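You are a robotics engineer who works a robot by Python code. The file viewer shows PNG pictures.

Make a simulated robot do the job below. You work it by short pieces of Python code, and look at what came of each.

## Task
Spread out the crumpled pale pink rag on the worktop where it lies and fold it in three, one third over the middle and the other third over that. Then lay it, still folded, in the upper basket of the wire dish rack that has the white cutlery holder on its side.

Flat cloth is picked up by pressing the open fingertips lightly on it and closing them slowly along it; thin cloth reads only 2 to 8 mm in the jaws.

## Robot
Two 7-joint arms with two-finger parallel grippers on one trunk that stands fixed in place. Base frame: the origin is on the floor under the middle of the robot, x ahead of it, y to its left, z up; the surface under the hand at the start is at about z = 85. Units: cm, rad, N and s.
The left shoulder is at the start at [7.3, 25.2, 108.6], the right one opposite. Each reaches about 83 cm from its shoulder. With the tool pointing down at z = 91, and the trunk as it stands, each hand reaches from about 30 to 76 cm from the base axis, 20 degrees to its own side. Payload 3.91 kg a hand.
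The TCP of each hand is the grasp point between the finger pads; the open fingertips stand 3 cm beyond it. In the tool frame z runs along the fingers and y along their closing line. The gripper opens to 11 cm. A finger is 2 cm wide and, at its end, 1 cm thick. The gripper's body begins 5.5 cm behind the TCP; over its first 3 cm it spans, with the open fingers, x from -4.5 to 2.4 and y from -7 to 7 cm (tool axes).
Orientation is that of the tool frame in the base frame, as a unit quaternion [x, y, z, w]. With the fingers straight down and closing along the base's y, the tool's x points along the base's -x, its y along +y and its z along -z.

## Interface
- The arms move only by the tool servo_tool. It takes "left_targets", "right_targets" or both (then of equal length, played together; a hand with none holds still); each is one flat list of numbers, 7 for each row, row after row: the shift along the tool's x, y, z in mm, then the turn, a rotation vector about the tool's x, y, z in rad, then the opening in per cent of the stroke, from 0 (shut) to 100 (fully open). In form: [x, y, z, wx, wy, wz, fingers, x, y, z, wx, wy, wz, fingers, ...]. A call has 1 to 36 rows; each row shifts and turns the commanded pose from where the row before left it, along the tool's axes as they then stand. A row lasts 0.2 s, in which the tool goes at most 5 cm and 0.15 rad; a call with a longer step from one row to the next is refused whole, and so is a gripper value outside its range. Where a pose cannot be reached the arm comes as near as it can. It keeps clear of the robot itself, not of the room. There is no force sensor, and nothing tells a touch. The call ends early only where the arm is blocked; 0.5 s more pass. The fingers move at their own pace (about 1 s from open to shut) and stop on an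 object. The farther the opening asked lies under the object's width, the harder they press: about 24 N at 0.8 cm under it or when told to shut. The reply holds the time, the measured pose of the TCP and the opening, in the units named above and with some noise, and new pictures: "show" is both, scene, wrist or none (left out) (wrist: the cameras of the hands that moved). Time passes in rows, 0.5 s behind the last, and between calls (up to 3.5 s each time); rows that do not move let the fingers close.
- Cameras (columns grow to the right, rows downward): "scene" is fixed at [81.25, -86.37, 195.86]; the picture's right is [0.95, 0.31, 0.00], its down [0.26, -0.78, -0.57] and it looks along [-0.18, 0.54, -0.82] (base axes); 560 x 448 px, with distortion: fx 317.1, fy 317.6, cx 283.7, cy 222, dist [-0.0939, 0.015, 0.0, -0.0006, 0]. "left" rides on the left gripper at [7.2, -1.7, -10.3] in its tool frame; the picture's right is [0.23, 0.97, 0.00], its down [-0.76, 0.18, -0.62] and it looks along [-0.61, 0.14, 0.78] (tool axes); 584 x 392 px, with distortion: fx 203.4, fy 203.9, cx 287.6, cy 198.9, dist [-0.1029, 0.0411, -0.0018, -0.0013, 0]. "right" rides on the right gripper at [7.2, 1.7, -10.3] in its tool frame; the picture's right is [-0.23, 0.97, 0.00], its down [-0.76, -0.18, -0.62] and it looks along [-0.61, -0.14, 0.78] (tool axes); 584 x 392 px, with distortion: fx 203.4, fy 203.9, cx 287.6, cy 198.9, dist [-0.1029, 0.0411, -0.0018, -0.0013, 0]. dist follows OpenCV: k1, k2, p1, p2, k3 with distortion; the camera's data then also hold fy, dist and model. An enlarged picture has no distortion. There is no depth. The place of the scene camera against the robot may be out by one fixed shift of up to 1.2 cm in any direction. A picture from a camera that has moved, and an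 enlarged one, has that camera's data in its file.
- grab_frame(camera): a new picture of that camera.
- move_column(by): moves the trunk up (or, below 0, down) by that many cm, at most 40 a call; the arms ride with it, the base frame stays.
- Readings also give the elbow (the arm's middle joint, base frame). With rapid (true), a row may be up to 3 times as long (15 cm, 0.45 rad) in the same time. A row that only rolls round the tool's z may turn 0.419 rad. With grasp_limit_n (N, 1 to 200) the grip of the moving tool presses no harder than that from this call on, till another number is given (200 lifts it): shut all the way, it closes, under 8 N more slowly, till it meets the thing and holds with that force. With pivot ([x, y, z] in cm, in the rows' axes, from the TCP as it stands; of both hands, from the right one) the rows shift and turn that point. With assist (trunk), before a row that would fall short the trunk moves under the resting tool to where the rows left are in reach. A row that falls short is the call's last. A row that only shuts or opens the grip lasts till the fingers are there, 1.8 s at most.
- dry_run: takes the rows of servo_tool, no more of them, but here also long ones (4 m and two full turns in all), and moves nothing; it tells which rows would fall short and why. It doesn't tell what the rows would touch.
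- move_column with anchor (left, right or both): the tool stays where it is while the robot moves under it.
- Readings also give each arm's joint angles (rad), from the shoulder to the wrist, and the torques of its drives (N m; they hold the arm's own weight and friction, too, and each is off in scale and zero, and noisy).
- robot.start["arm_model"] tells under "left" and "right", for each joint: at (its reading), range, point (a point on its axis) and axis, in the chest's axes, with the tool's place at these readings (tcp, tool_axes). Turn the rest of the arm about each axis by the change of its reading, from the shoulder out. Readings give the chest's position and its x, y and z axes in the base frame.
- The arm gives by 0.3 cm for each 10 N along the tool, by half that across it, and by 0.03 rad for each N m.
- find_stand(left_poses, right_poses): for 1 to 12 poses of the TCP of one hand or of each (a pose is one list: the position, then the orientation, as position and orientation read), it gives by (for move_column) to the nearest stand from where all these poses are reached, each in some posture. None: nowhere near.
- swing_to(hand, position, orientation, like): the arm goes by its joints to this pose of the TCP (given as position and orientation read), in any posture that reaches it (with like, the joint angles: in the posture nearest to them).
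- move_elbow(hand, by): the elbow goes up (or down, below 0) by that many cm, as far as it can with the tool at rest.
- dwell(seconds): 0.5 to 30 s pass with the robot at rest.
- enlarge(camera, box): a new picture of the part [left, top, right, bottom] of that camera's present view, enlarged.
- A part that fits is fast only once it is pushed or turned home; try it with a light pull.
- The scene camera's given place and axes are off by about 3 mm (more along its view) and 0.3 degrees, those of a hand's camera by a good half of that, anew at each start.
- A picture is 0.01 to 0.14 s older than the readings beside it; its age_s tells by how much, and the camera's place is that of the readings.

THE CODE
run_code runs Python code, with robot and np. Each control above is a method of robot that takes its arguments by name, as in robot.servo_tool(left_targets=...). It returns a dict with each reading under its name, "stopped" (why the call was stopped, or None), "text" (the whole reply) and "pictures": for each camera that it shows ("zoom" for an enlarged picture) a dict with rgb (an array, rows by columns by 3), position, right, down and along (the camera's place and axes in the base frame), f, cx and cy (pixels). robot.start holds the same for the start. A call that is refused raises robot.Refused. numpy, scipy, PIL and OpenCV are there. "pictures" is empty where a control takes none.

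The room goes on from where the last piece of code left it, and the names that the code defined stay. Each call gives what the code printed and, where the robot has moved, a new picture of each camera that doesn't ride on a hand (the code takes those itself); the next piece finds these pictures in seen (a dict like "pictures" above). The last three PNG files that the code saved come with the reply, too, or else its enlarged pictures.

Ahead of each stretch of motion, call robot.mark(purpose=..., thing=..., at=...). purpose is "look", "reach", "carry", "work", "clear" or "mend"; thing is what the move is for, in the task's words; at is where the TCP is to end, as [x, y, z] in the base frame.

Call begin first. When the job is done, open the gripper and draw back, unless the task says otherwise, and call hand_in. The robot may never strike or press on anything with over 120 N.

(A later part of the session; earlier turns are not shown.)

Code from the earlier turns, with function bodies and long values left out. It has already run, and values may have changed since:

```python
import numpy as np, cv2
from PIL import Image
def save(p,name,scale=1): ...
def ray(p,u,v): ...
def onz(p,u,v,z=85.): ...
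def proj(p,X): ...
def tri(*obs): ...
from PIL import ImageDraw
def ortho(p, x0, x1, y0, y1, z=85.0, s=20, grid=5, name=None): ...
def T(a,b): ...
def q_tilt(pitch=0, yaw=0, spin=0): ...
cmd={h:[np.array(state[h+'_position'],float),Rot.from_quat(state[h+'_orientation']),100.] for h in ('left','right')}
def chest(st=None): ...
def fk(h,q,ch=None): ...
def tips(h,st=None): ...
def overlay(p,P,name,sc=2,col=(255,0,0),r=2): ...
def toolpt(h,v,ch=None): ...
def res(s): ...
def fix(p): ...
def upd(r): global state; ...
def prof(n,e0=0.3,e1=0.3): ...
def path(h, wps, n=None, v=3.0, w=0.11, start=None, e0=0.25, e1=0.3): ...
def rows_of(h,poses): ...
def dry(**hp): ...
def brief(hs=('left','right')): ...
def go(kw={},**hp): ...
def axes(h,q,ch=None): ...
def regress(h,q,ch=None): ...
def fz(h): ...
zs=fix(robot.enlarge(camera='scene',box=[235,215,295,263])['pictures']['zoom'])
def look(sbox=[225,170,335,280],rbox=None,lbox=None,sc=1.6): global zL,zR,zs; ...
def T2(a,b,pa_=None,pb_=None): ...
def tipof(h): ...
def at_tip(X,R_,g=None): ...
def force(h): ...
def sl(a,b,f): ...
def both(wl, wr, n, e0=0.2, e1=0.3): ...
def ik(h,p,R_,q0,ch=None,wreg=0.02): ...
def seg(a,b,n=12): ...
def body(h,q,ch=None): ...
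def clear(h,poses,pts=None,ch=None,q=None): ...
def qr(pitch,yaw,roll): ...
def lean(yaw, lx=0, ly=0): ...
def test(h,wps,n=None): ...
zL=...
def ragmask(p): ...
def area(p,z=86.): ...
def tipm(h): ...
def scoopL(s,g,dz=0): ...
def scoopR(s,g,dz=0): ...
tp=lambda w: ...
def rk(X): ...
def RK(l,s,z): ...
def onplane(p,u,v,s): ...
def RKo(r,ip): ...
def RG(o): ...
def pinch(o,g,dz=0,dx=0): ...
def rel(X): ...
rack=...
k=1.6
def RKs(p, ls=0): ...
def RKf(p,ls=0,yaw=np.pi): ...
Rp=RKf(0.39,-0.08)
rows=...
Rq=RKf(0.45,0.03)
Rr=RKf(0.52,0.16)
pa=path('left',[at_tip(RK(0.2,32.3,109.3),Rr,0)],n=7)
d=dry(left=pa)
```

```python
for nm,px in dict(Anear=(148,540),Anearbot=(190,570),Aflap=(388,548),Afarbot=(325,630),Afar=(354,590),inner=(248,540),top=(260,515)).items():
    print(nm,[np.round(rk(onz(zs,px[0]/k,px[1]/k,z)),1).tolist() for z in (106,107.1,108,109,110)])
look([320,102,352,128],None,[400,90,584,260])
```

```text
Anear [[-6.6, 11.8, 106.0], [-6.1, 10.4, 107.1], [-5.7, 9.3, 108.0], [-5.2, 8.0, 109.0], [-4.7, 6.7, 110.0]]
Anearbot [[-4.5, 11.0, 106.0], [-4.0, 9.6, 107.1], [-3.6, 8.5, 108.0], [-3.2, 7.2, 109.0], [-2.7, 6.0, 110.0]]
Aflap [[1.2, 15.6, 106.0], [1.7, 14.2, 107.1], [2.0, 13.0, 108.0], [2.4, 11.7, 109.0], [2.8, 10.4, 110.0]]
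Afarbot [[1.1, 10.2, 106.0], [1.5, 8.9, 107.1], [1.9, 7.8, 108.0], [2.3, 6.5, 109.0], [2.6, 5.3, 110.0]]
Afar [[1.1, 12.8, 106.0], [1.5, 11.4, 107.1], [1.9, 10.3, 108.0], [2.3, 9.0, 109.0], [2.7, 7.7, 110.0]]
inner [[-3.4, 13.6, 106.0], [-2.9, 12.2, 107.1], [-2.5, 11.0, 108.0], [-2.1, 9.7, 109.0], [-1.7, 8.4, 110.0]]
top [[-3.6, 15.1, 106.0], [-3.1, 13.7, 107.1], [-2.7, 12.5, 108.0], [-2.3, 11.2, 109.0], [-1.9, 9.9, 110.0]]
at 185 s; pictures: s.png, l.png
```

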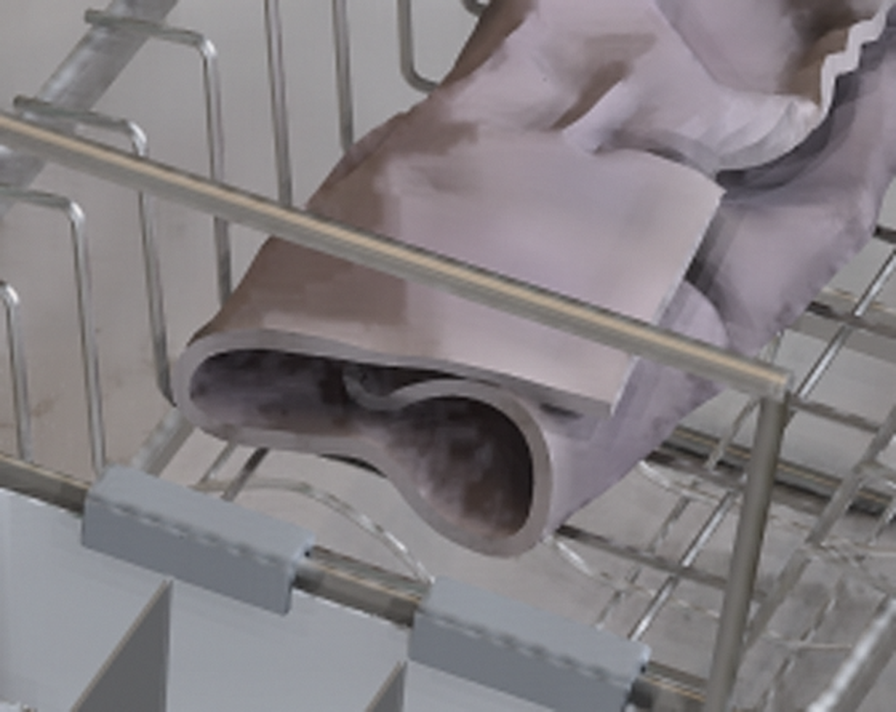

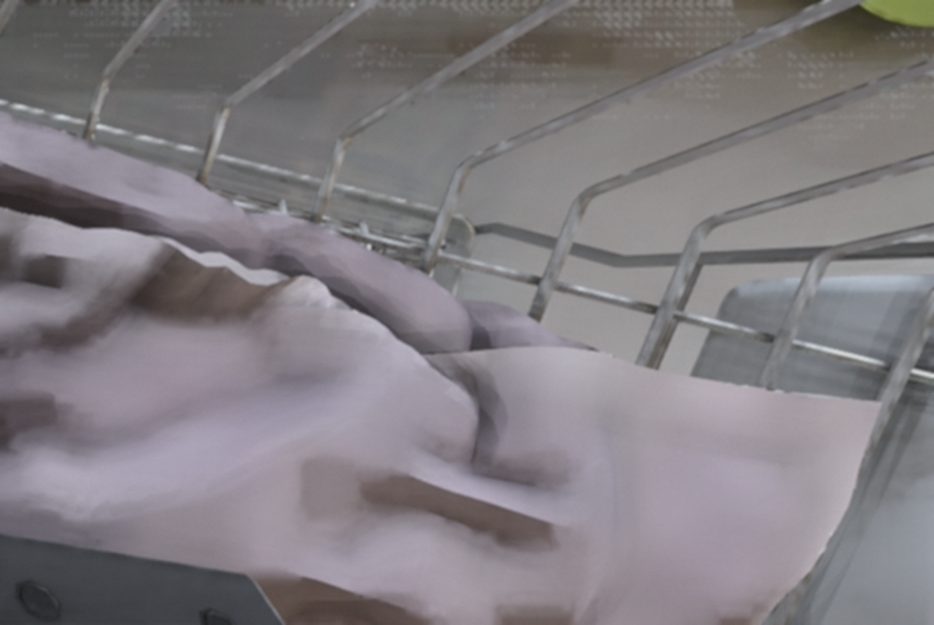

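```python
Rr2=RKf(0.52,0.14)
yv=Rr2.apply([0,1,0]); print(rk(RK(0,0,0)+yv))
X0=RK(0.3,32.5,108.4)
sgn=1 if rk(RK(0,0,0)+yv)[1]>0 else -1
dn=path('left',[at_tip(X0,Rr2,0)],n=3)
op=[at_tip(X0+sgn*yv*(g*0.11-0.45)/2,Rr2,g) for g in (12,22,28)]
X1=X0+sgn*yv*1.3
R3=RKf(0.35,0.0)
up=path('left',[at_tip(X1+np.array([0,0,2.5])-Rr2.apply([0,0,0.8]),sl(Rr2,R3,0.1),28),at_tip(RK(-1.0,26,115),sl(Rr2,R3,0.7),28),at_tip(RK(-1.2,17,115),R3,28)],start=op[-1],n=12)
print(clear('left',dn+op+up,rack)[0]); d=dry(left=dn+op+up)
if 'every row' in d['text']:
    robot.mark(purpose='clear',thing='pale pink rag',at=[float(v) for v in op[-1][0]])
    go(left=dn+op); print(force('left'), rk(tipm('left')))
look([315,75,380,130],None,[220,50,500,260])
```

```text
[ 0.03552515 -0.99043469 -0.13333078]
[(0.0, 2.4), (0.0, 2.2), (0.0, 2.0), (0.0, 2.1), (0.0, 2.1), (0.0, 2.1), (0.0, 2.7), (0.0, 3.2), (0.0, 3.6), (0.0, 5.2), (0.0, 7.6), (0.0, 8.7), (0.0, 9.0), (0.0, 9.1), (0.0, 9.2), (0.0, 9.2), (0.0, 9.3), (0.0, 9.3)]
dry: every row is in reach
left [71.17, 52.53, 111.23] err [-0.27 -0.17  0.08] [ 0.     0.001 -0.006] w 3.14 q [2.023, 0.689, -1.319, 0.545, -1.747, 1.244, -0.358] tq [21.19, -1.76, 4.98, 1.87, 0.06, -0.66, -0.03] elb [32.55, 44.0, 121.72]
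t 186.5 chest [2.96, -0.03, 119.5]
[ 0.7  0.4 -0.7] [2.07897608e-02 3.35799837e+01 1.08655647e+02]
at 187 s; pictures: scene, s.png, l.png
```

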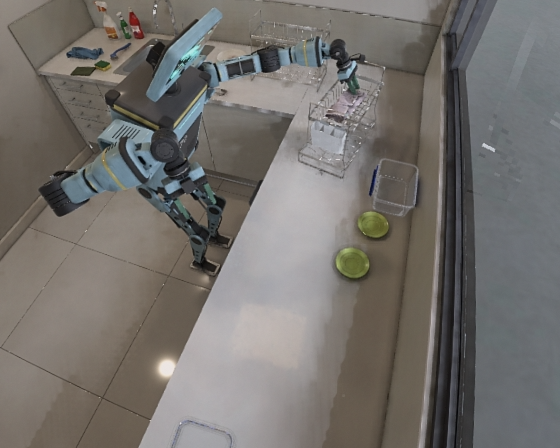

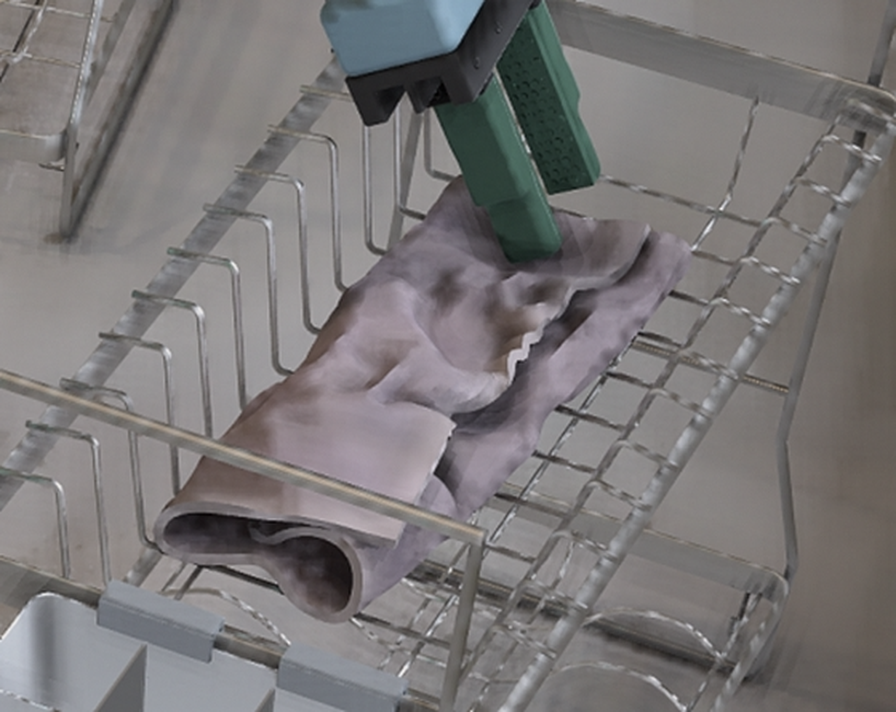

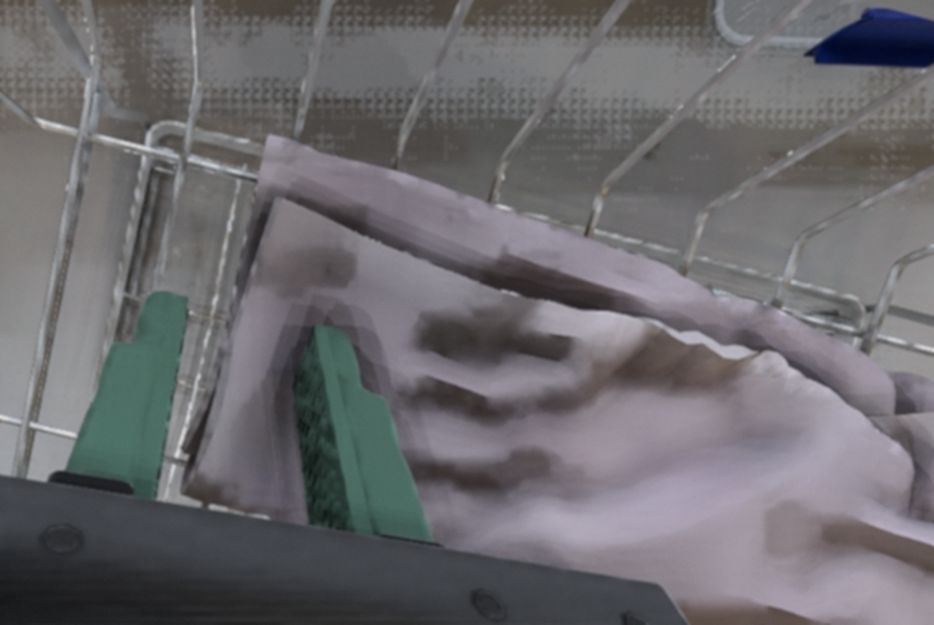

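```python
robot.mark(purpose='reach',thing='pale pink rag',at=[float(v) for v in up[-1][0]])
go(left=up)
look([315,75,380,130],None,[150,50,450,250])
```

```text
left [67.06, 36.58, 117.98] err [-0.19 -0.23  0.16] [ 0.    -0.004 -0.002] w 3.14 q [2.145, 0.66, -1.367, 0.946, -1.663, 1.587, 0.089] tq [19.79, -1.96, 7.24, 0.79, -0.01, -0.59, -0.02] elb [32.21, 43.41, 124.9]
t 189.4 chest [2.97, -0.05, 119.51]
at 189 s; pictures: scene, s.png, l.png
```

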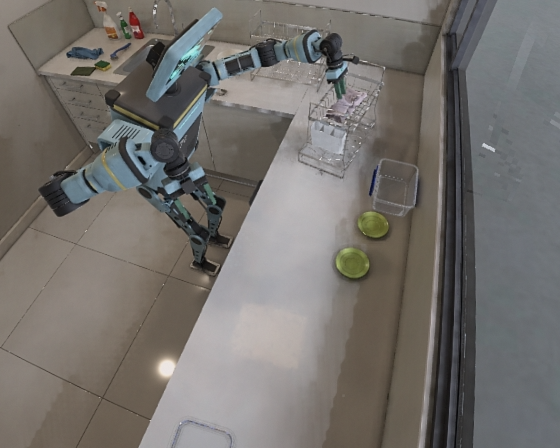

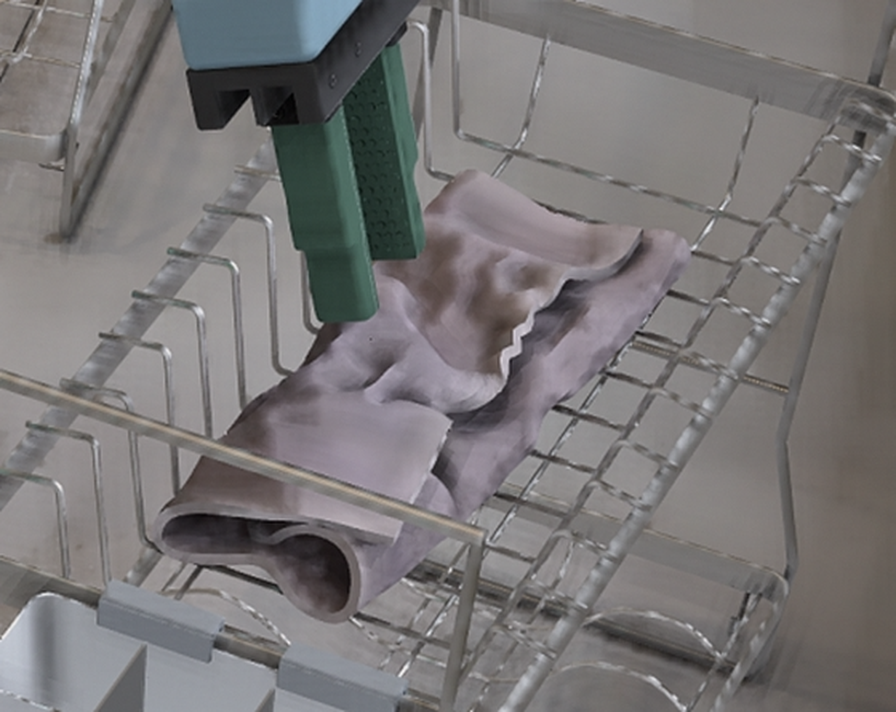

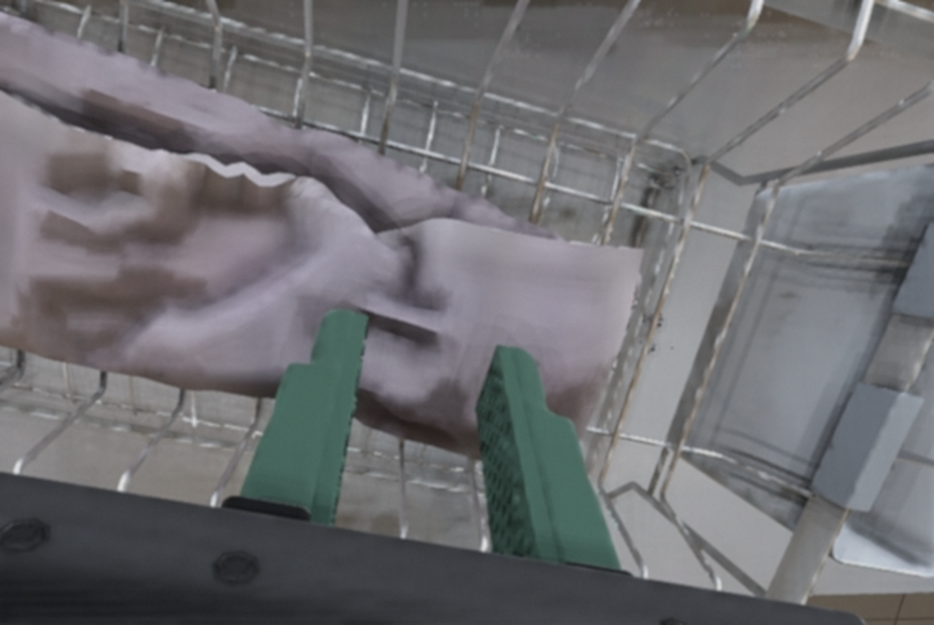

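```python
zF=robot.grab_frame(camera='left')['pictures']['left']
zW=robot.enlarge(camera='left',box=[60,30,400,260])['pictures']['zoom']
def orthoK(p,z,s=24,name=None,s0=2,s1=41):
    ss=np.arange(s0,s1,1/s); ls=np.arange(10,-10,-1/s)
    SS,LL=np.meshgrid(ss,ls); O=RK(0,0,z); a=RK(0,1,z)-O; b=RK(1,0,z)-O
    P=O+SS.ravel()[:,None]*a+LL.ravel()[:,None]*b
    uv=proj(p,P).astype(np.float32)
    im=Image.fromarray(cv2.remap(p['rgb'],uv[:,0].reshape(SS.shape),uv[:,1].reshape(SS.shape),cv2.INTER_CUBIC)); d=ImageDraw.Draw(im,'RGBA')
    for x in range(5,s1,5): d.line([((x-s0)*s,0),((x-s0)*s,im.height)],fill=(0,255,255,70)); d.text(((x-s0)*s+2,2),str(x),fill=(255,255,0,255))
    for y in (-5,0,5): d.line([(0,(10-y)*s),(im.width,(10-y)*s)],fill=(0,255,255,70)); d.text((2,(10-y)*s+2),str(y),fill=(255,255,0,255))
    if name: im.save(name)
    return im
orthoK(zW,108.6,name='o1.png'); orthoK(zs,108.6,name='o2.png')
for nm,a,b in [('flapA',(393,541),(642,249)),('kink',(452,420),(440,219)),('flapmid',(503,375),(297,178)),('ridge',(368,390),(440,335)),('nearfoldA',(160,520),(588,430))]:
    X,e=T2(a,b,zs,zL); print(nm,np.round(rk(X),2),e)
```

```text
flapA [  2.94  10.31 110.41] [0. 0.]
kink [  2.34  16.9  110.96] [0.02 0.02]
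flapmid [  2.6   21.29 110.21] [0.02 0.02]
ridge [ -0.83  16.25 111.53] [0.1 0.1]
nearfoldA [ -4.41   9.31 108.81] [0.9 0.9]
at 189 s; pictures: o1.png, o2.png
```

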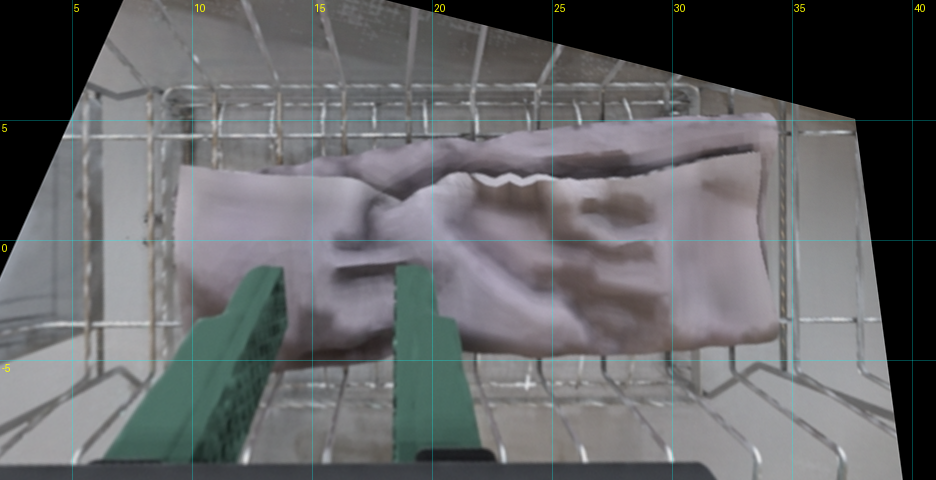

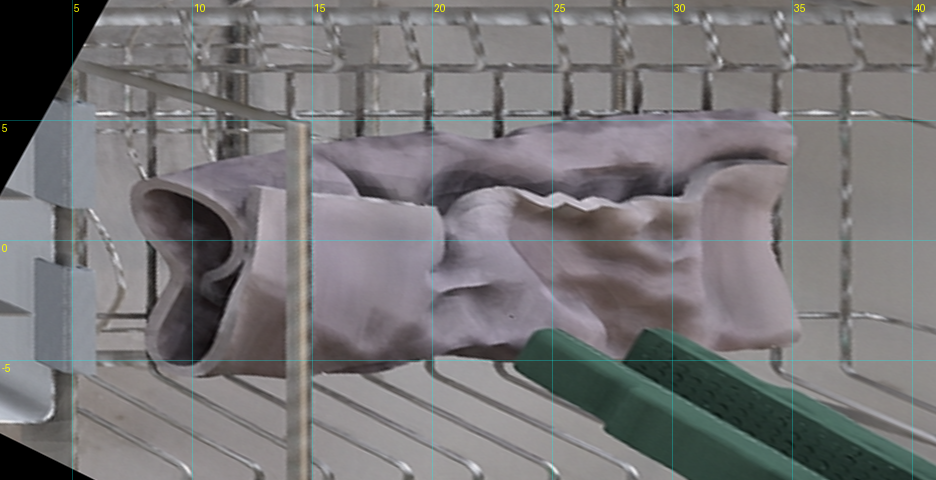

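```python
Rs=RKf(0.24,0.0); Xs=RK(0.4,16.3,108.4)
pa=path('left',[at_tip(RK(0.1,16.4,111.8),sl(cmd['left'][1],Rs,0.6),10),at_tip(Xs,Rs,8)],n=8,e1=0.45)
op=[at_tip(Xs+np.array([0,0,0.02*i]),Rs,g) for i,g in enumerate((16,28,42,56,68,76))]
print(clear('left',pa+op[-1:],rack)); d=dry(left=pa+op)
if 'every row' in d['text']:
    robot.mark(purpose='work',thing='pale pink rag',at=[float(v) for v in pa[-1][0]])
    go(left=pa); print(force('left'), rk(tipm('left')))
look([315,75,380,130],None,[150,50,450,250])
```

```text
([(0.0, 9.1), (0.0, 8.4), (0.0, 7.7), (0.0, 7.0), (0.0, 6.2), (0.0, 5.6), (0.0, 5.0), (0.0, 4.7), (0.0, 4.8)], array([ 2.07,  0.54, -1.4 ,  0.74, -1.67,  1.57,  0.  ]))
dry: every row is in reach
left [68.89, 35.64, 111.3] err [-0.11 -0.11 -0.01] [-0.004  0.    -0.002] w 0.97 q [2.063, 0.548, -1.398, 0.768, -1.669, 1.569, 0.019] tq [21.96, -1.01, 5.84, 0.65, 0.0, -0.43, -0.03] elb [34.49, 40.0, 122.52]
t 191.3 chest [2.97, -0.06, 119.51]
[-0.3 -0.1 -0.4] [  0.31858105  16.15636397 108.38614975]
at 191 s; pictures: scene, s.png, l.png
```

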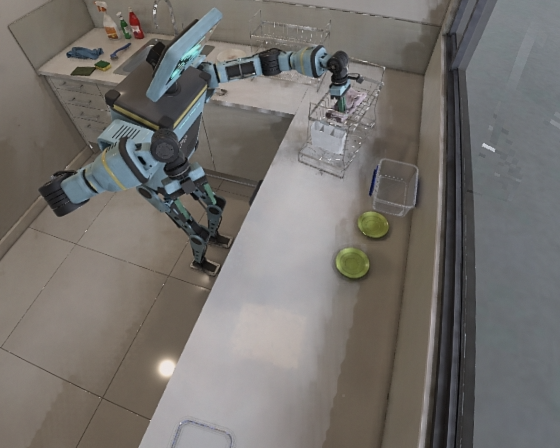

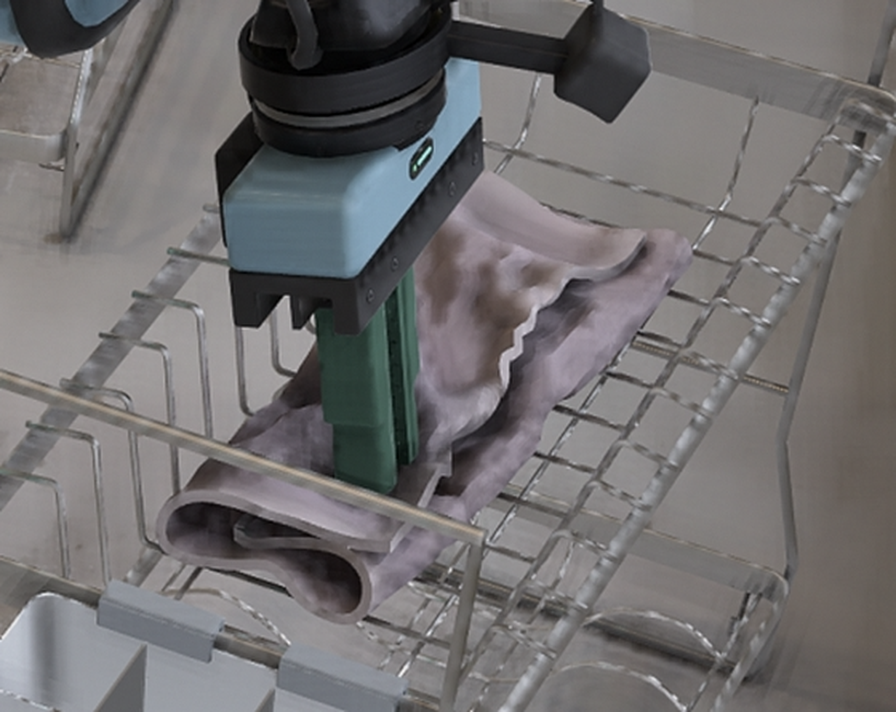

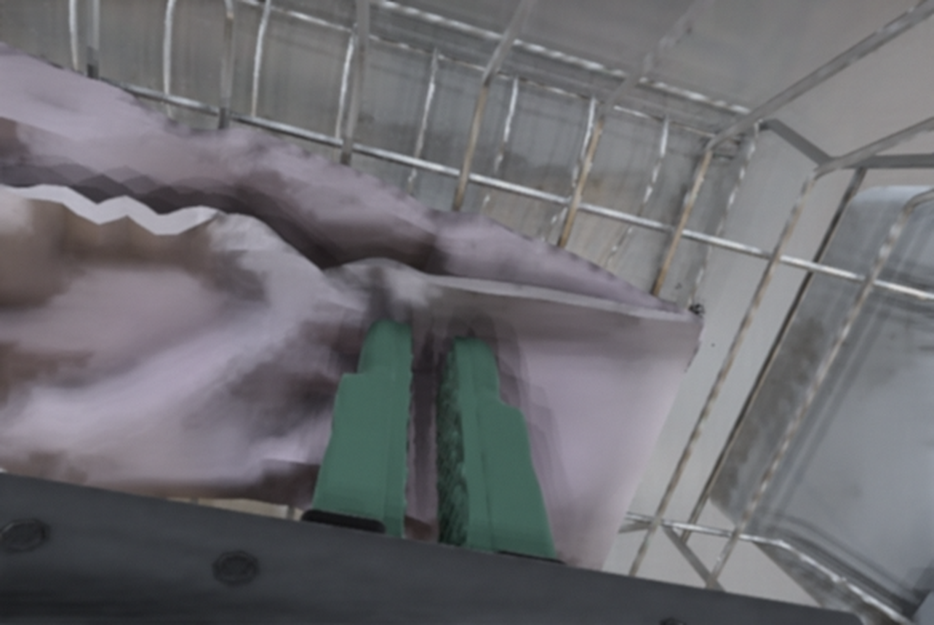

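```python
go(left=[at_tip(Xs+np.array([0,0,0.0]),Rs,g) for g in (20,34,46)]); print(force('left'), rk(tipm('left')))
look([315,75,380,130],None,[150,50,450,250])
```

```text
left [68.87, 35.62, 111.33] err [-0.13 -0.13  0.02] [-0.004  0.    -0.002] w 5.01 q [2.063, 0.548, -1.398, 0.768, -1.669, 1.571, 0.019] tq [21.99, -1.37, 5.88, 0.58, 0.05, -0.43, 0.03] elb [34.49, 40.0, 122.52]
t 197.2 chest [2.96, -0.05, 119.51]
[-0.3  0.1 -0.3] [  0.30288429  16.13283501 108.41614975]
at 197 s; pictures: scene, s.png, l.png
```

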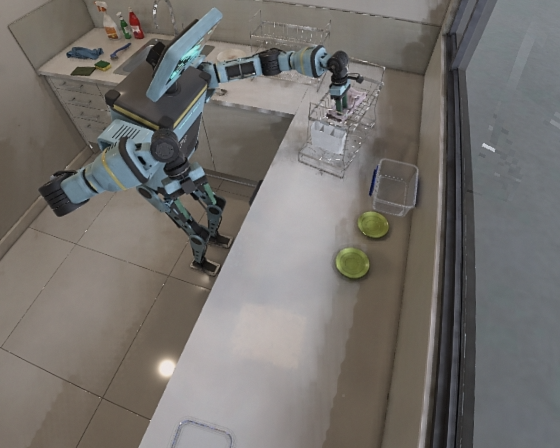

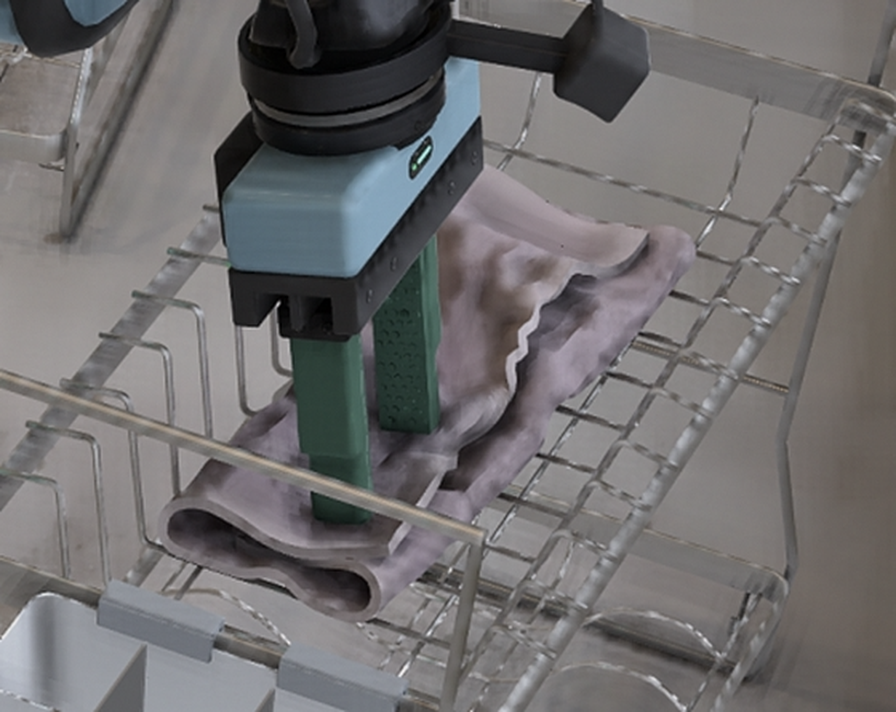

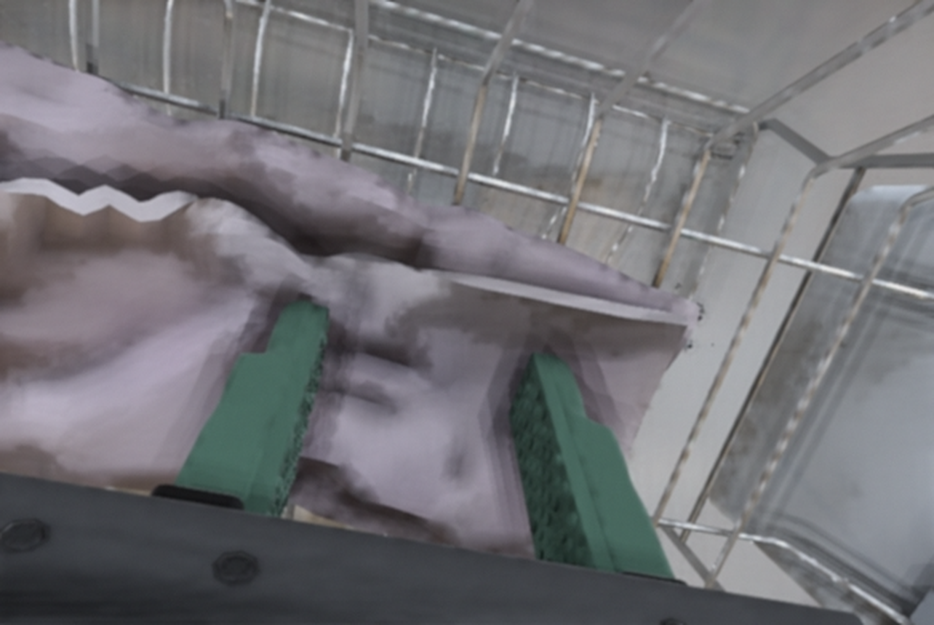

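```python
rows=[at_tip(RK(0.4,16.3-(g-46)*0.055,z),Rs,g) for g,z in ((53,108.35),(60,108.25),(64,108.1),(64,108.05))]
robot.mark(purpose='work',thing='pale pink rag',at=[float(v) for v in rows[-1][0]])
go(left=rows); print(force('left'), rk(tipm('left')))
look([315,75,380,130],None,[150,50,450,250])
```

```text
left [68.66, 34.66, 110.97] err [-0.14 -0.12  0.01] [-0.002 -0.    -0.002] w 7.0 q [2.054, 0.553, -1.4, 0.808, -1.67, 1.566, 0.052] tq [21.42, -1.94, 5.95, 0.18, 0.08, -0.35, -0.04] elb [34.6, 40.39, 122.67]
t 198.4 chest [2.96, -0.05, 119.51]
[-0.3  0.1  0.6] [  0.28435137  15.15622638 108.05599006]
at 199 s; pictures: scene, s.png, l.png
```

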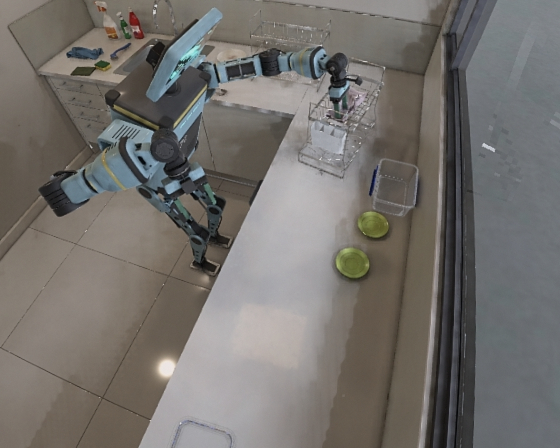

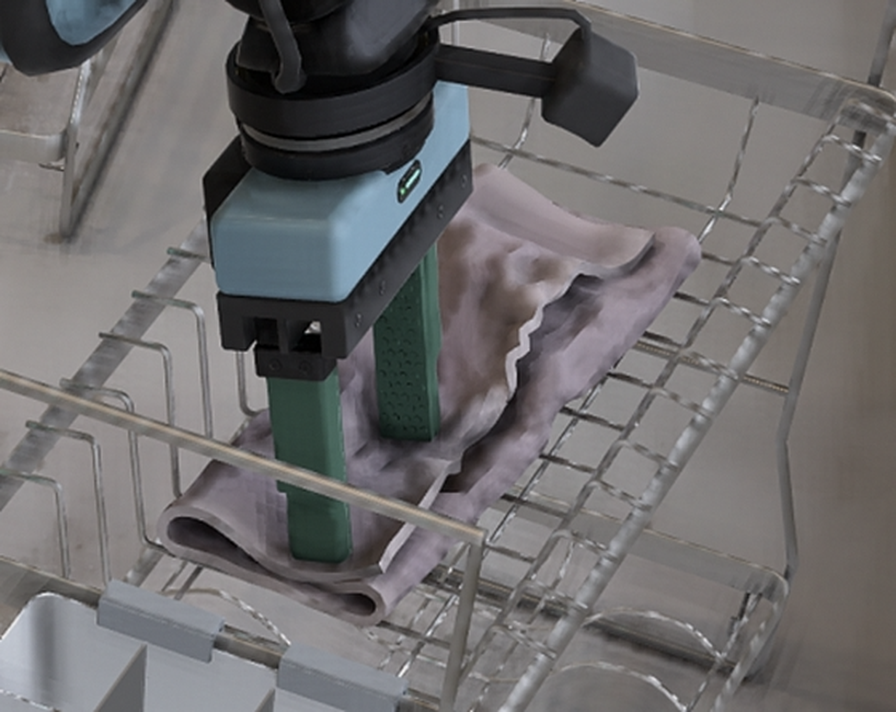

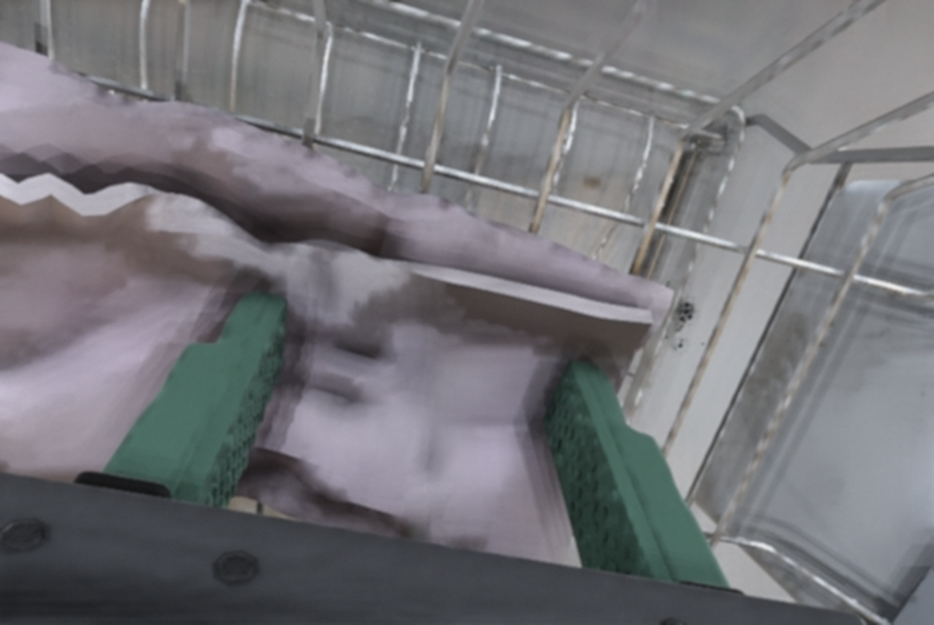

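```python
pa=path('left',[at_tip(RK(0.3,15.3,110.5),Rs,64),at_tip(RK(-1.5,16.0,116.5),RKf(0.36,0),70)],n=7)
print(clear('left',pa,rack)[0]); d=dry(left=pa)
if 'every row' in d['text']:
    robot.mark(purpose='clear',thing='pale pink rag',at=[float(v) for v in pa[-1][0]])
    go(left=pa)
look([315,75,380,130],None,[80,40,420,265])
orthoK(zL,108.6,name='o1.png')
```

```text
[(0.0, 5.0), (0.0, 6.3), (0.0, 7.3), (0.0, 8.3), (0.0, 9.3), (0.0, 10.3), (0.0, 10.7)]
dry: every row is in reach
left [66.64, 35.8, 119.36] err [-0.1  -0.1   0.05] [ 0.001 -0.     0.001] w 7.69 q [2.162, 0.661, -1.353, 0.979, -1.67, 1.606, 0.119] tq [20.93, -2.19, 6.93, 0.62, -0.07, -0.58, -0.05] elb [32.25, 43.17, 125.79]
t 200.7 chest [2.97, -0.06, 119.51]
at 201 s; pictures: scene, s.png, l.png, o1.png
```

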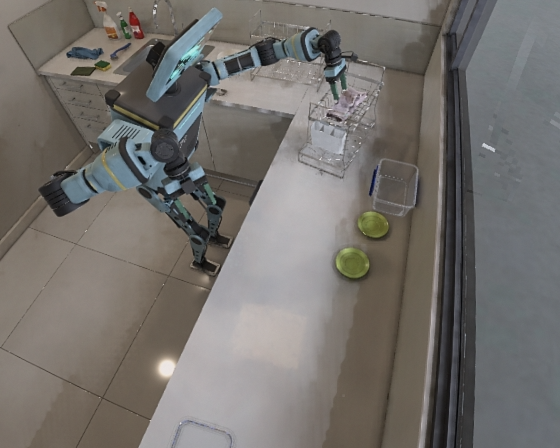

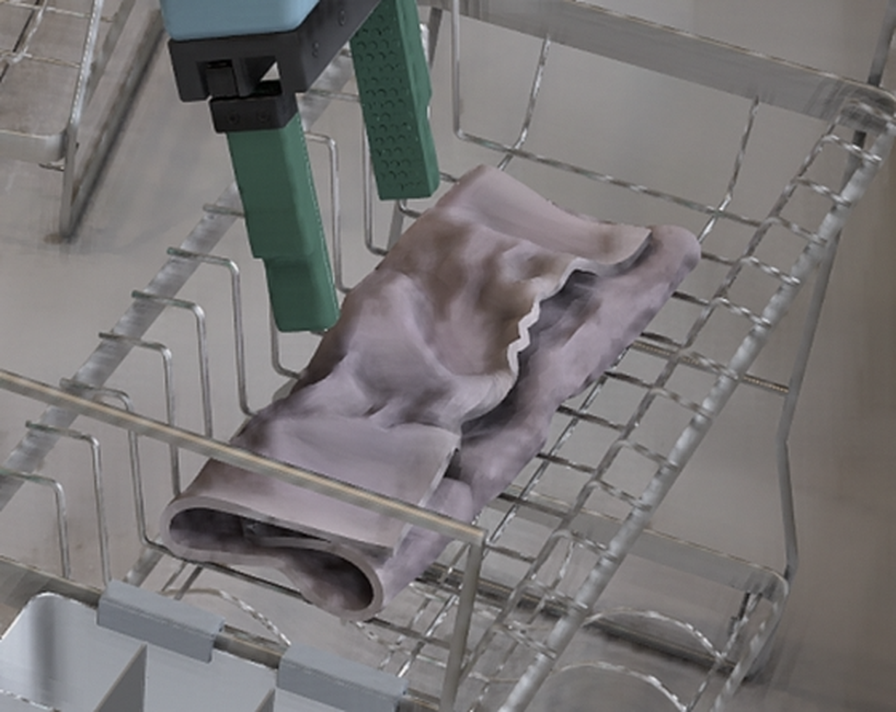

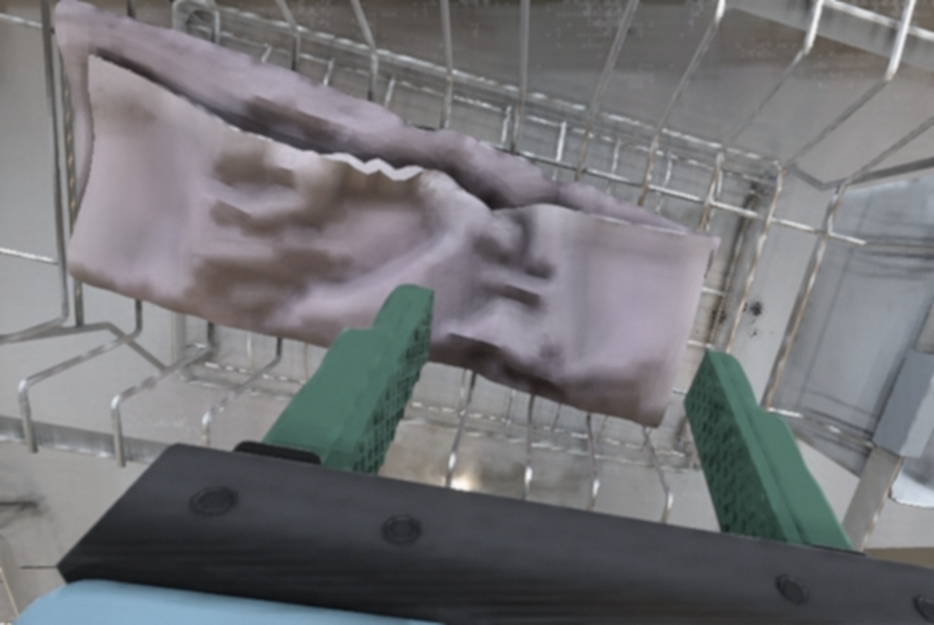

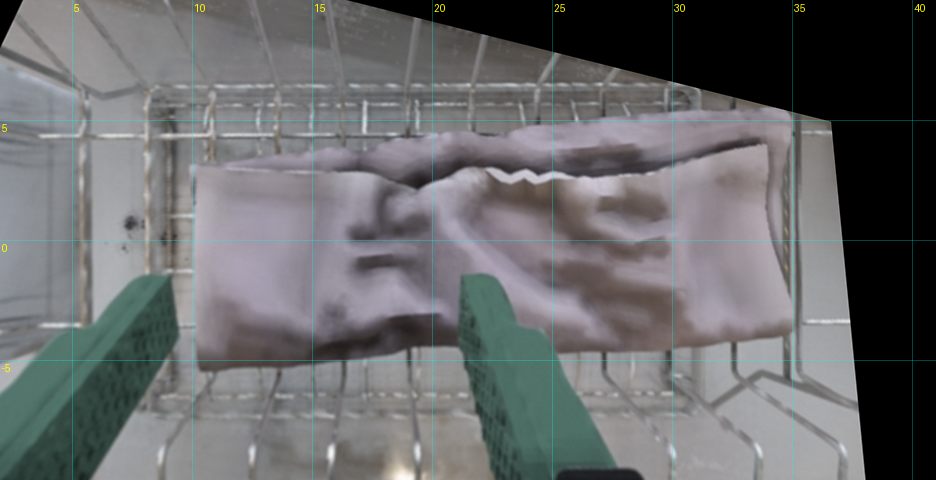

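```python
for nm,a,b in [('flapA',(392,547),(710,238)),('kink',(461,435),(548,206)),('flapmid',(512,372),(430,172)),('flap28',(575,265),(232,128)),('flapB',(650,228),(90,55)),('nearB',(487,166),(72,272)),('ridge',(368,418),(540,300))]:
    X,e=T2(a,b,zs,zL); print(nm,np.round(rk(X),2),e)
look([322,88,362,126],None,None)
```

```text
flapA [  2.87  10.71 109.86] [0.04 0.04]
kink [  2.62  17.24 110.23] [0.03 0.03]
flapmid [  2.8   21.64 110.18] [0.03 0.03]
flap28 [  2.58  28.13 110.68] [0.02 0.02]
flapB [  3.83  33.07 109.78] [0.04 0.04]
nearB [ -3.36  34.32 109.47] [0.18 0.18]
ridge [ -0.78  16.86 110.01] [0.04 0.04]
at 201 s; pictures: s.png
```

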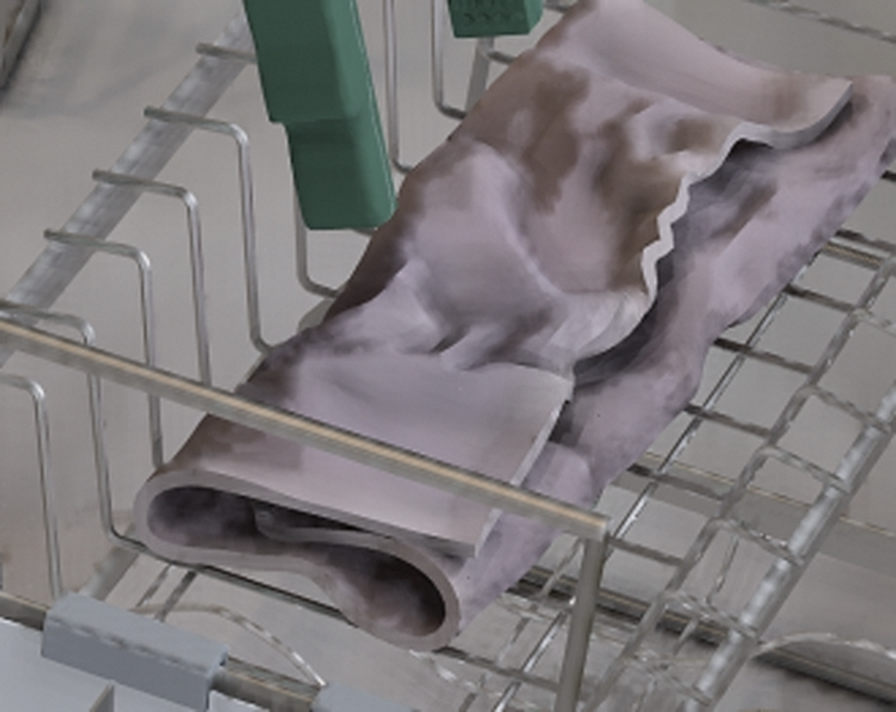

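```python
for nm,a,b in [('ridge_near',(475,150),(292,316)),('ridge_mid',(520,250),(400,262)),('ridge_far',(570,293),(455,222)),('bump',(645,108),(222,190)),('zig',(660,240),(375,165))]:
    X,e=T2(a,b,zs,zL); print(nm,np.round(rk(X),2),e)
print(rk(tipm('left')))
```

```text
ridge_near [ -3.61  26.46 109.18] [0.04 0.04]
ridge_mid [ -0.68  22.39 109.66] [0.11 0.11]
ridge_far [  1.26  20.49 110.25] [0.03 0.03]
bump [  0.3   28.31 110.59] [0.27 0.27]
zig [  2.47  23.47 110.37] [0.07 0.07]
[ -1.57720187  15.88875357 116.55187196]
at 201 s; pictures: none, as the robot has not moved
```

```python
R4=RKf(0.55,0)
pa=path('left',[at_tip(RK(-6,15.5,121.5),RKf(0.44,0),70),at_tip(RK(-21,12,124),R4,70)],n=10)
print(clear('left',pa,rack)); d=dry(left=pa)
if 'every row' in d['text']:
    robot.mark(purpose='clear',thing='pale pink rag',at=[float(v) for v in pa[-1][0]])
    go(left=pa)
look([290,50,430,185],None,None)
zs_all=zs
z2=fix(robot.enlarge(camera='scene',box=[315,75,380,130])['pictures']['zoom']); save(z2,'s2.png',1.6)
a=robot.start['pictures']['scene']['rgb']; b=robot.grab_frame(camera='scene')['pictures']['scene']['rgb']
Image.fromarray(np.hstack([a[10:300,230:450],b[10:300,230:450]])).resize((1320,870),Image.BICUBIC).save('cmp.png')
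```

```text
([(0.0, 11.2), (0.0, 12.2), (0.0, 13.1), (0.0, 13.6), (0.0, 14.4), (0.0, 15.4), (0.0, 16.8), (0.0, 18.5), (0.0, 19.9), (0.0, 20.4)], array([ 2.28,  1.2 , -1.19,  1.92, -1.5 ,  1.7 ,  0.55]))
dry: every row is in reach
left [46.26, 35.79, 126.66] err [-0.07 -0.1   0.1 ] [ 0.001 -0.005 -0.001] w 7.69 q [2.272, 1.192, -1.185, 1.918, -1.497, 1.716, 0.555] tq [11.22, -4.01, 7.4, -1.85, -0.19, -0.49, -0.02] elb [18.51, 55.12, 124.93]
t 203.1 chest [2.95, -0.06, 119.58]
at 203 s; pictures: scene, s.png, s2.png, cmp.png
```

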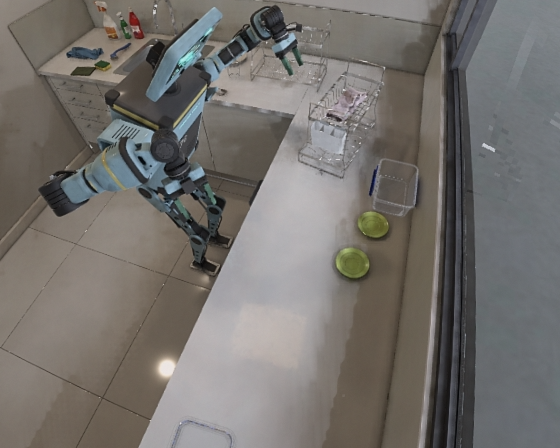

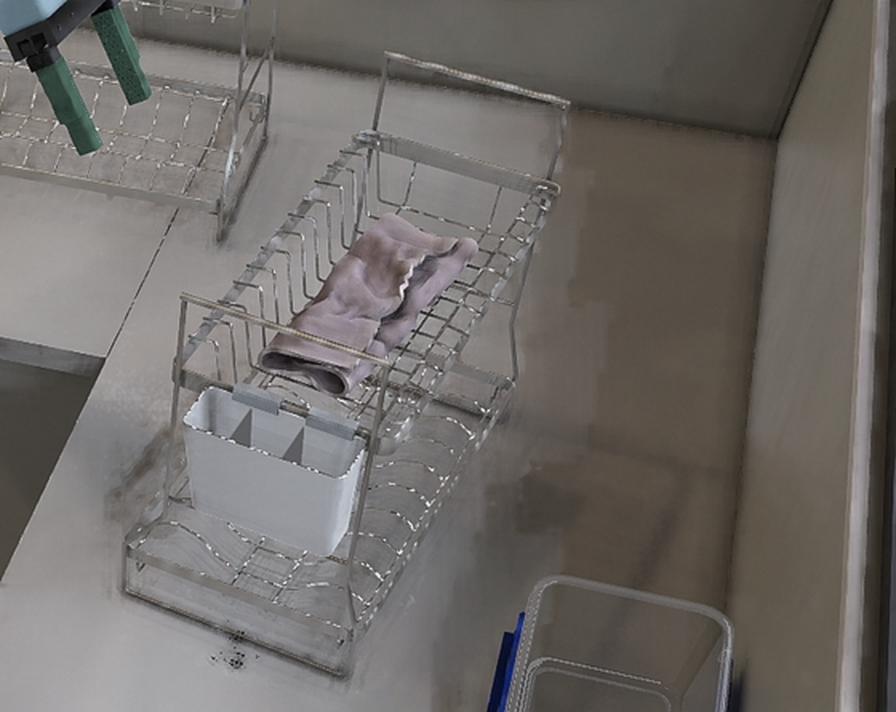

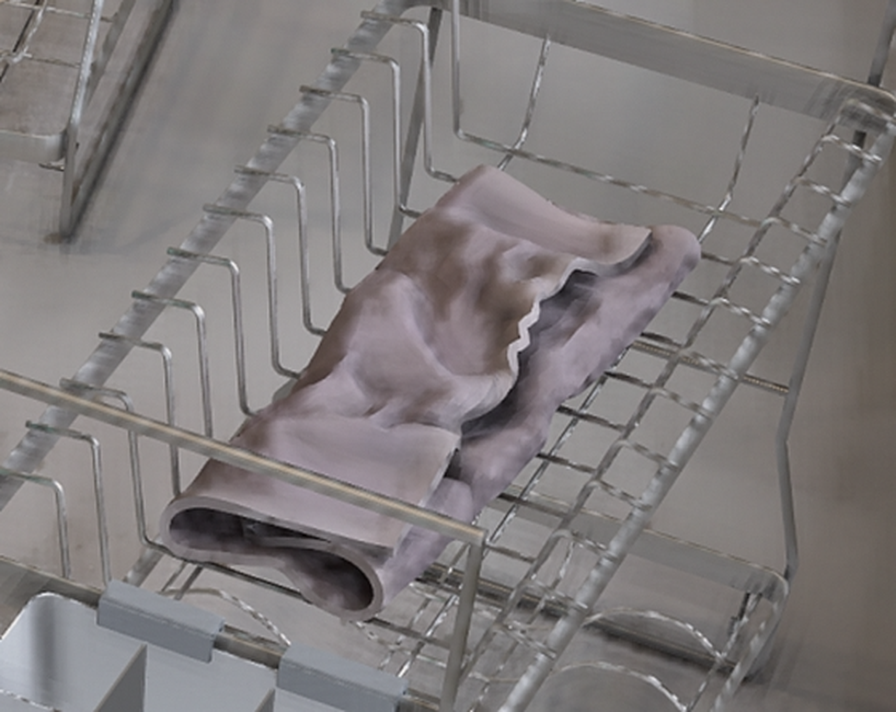

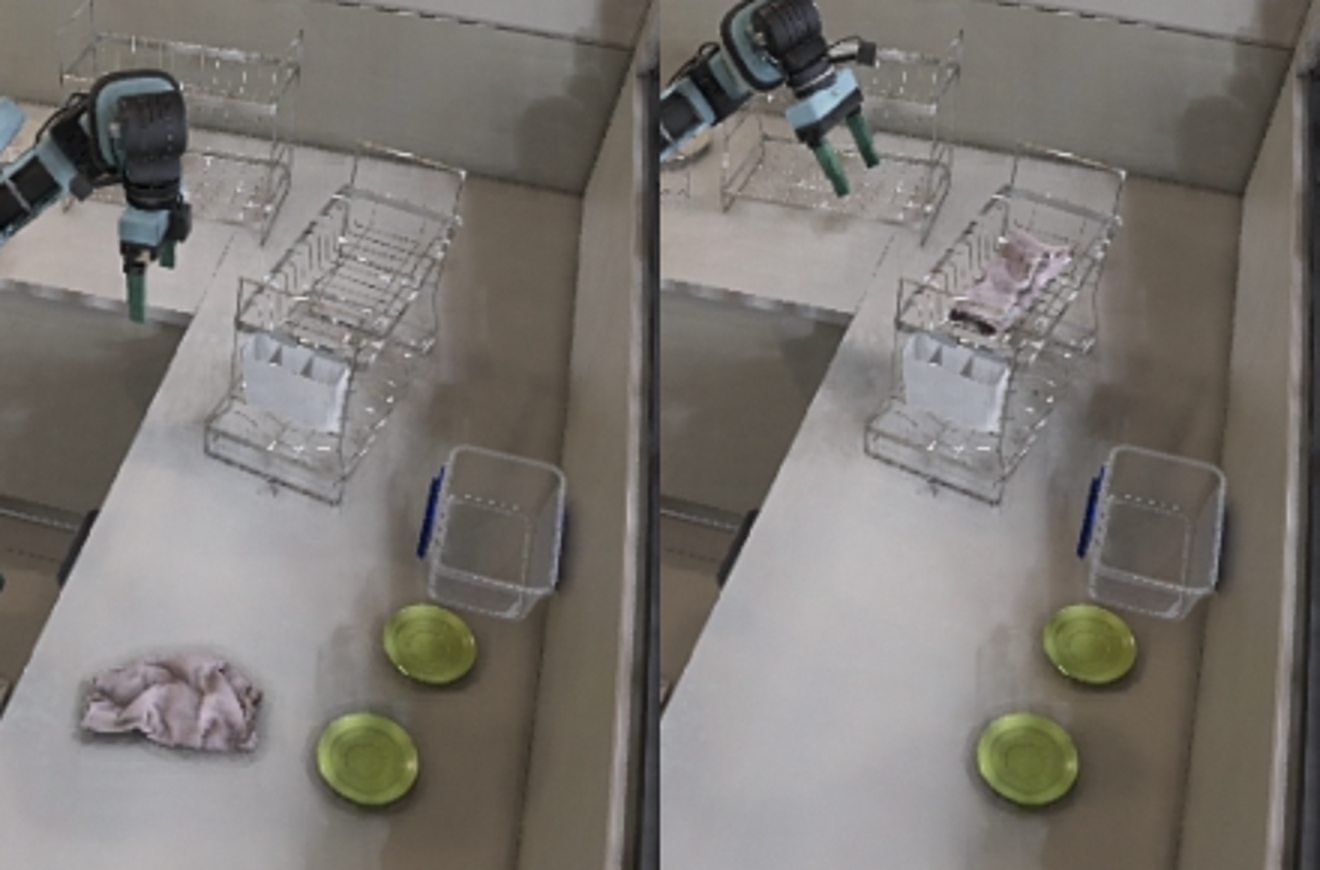

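Request:
hand_in()

```text
Handed in.
```

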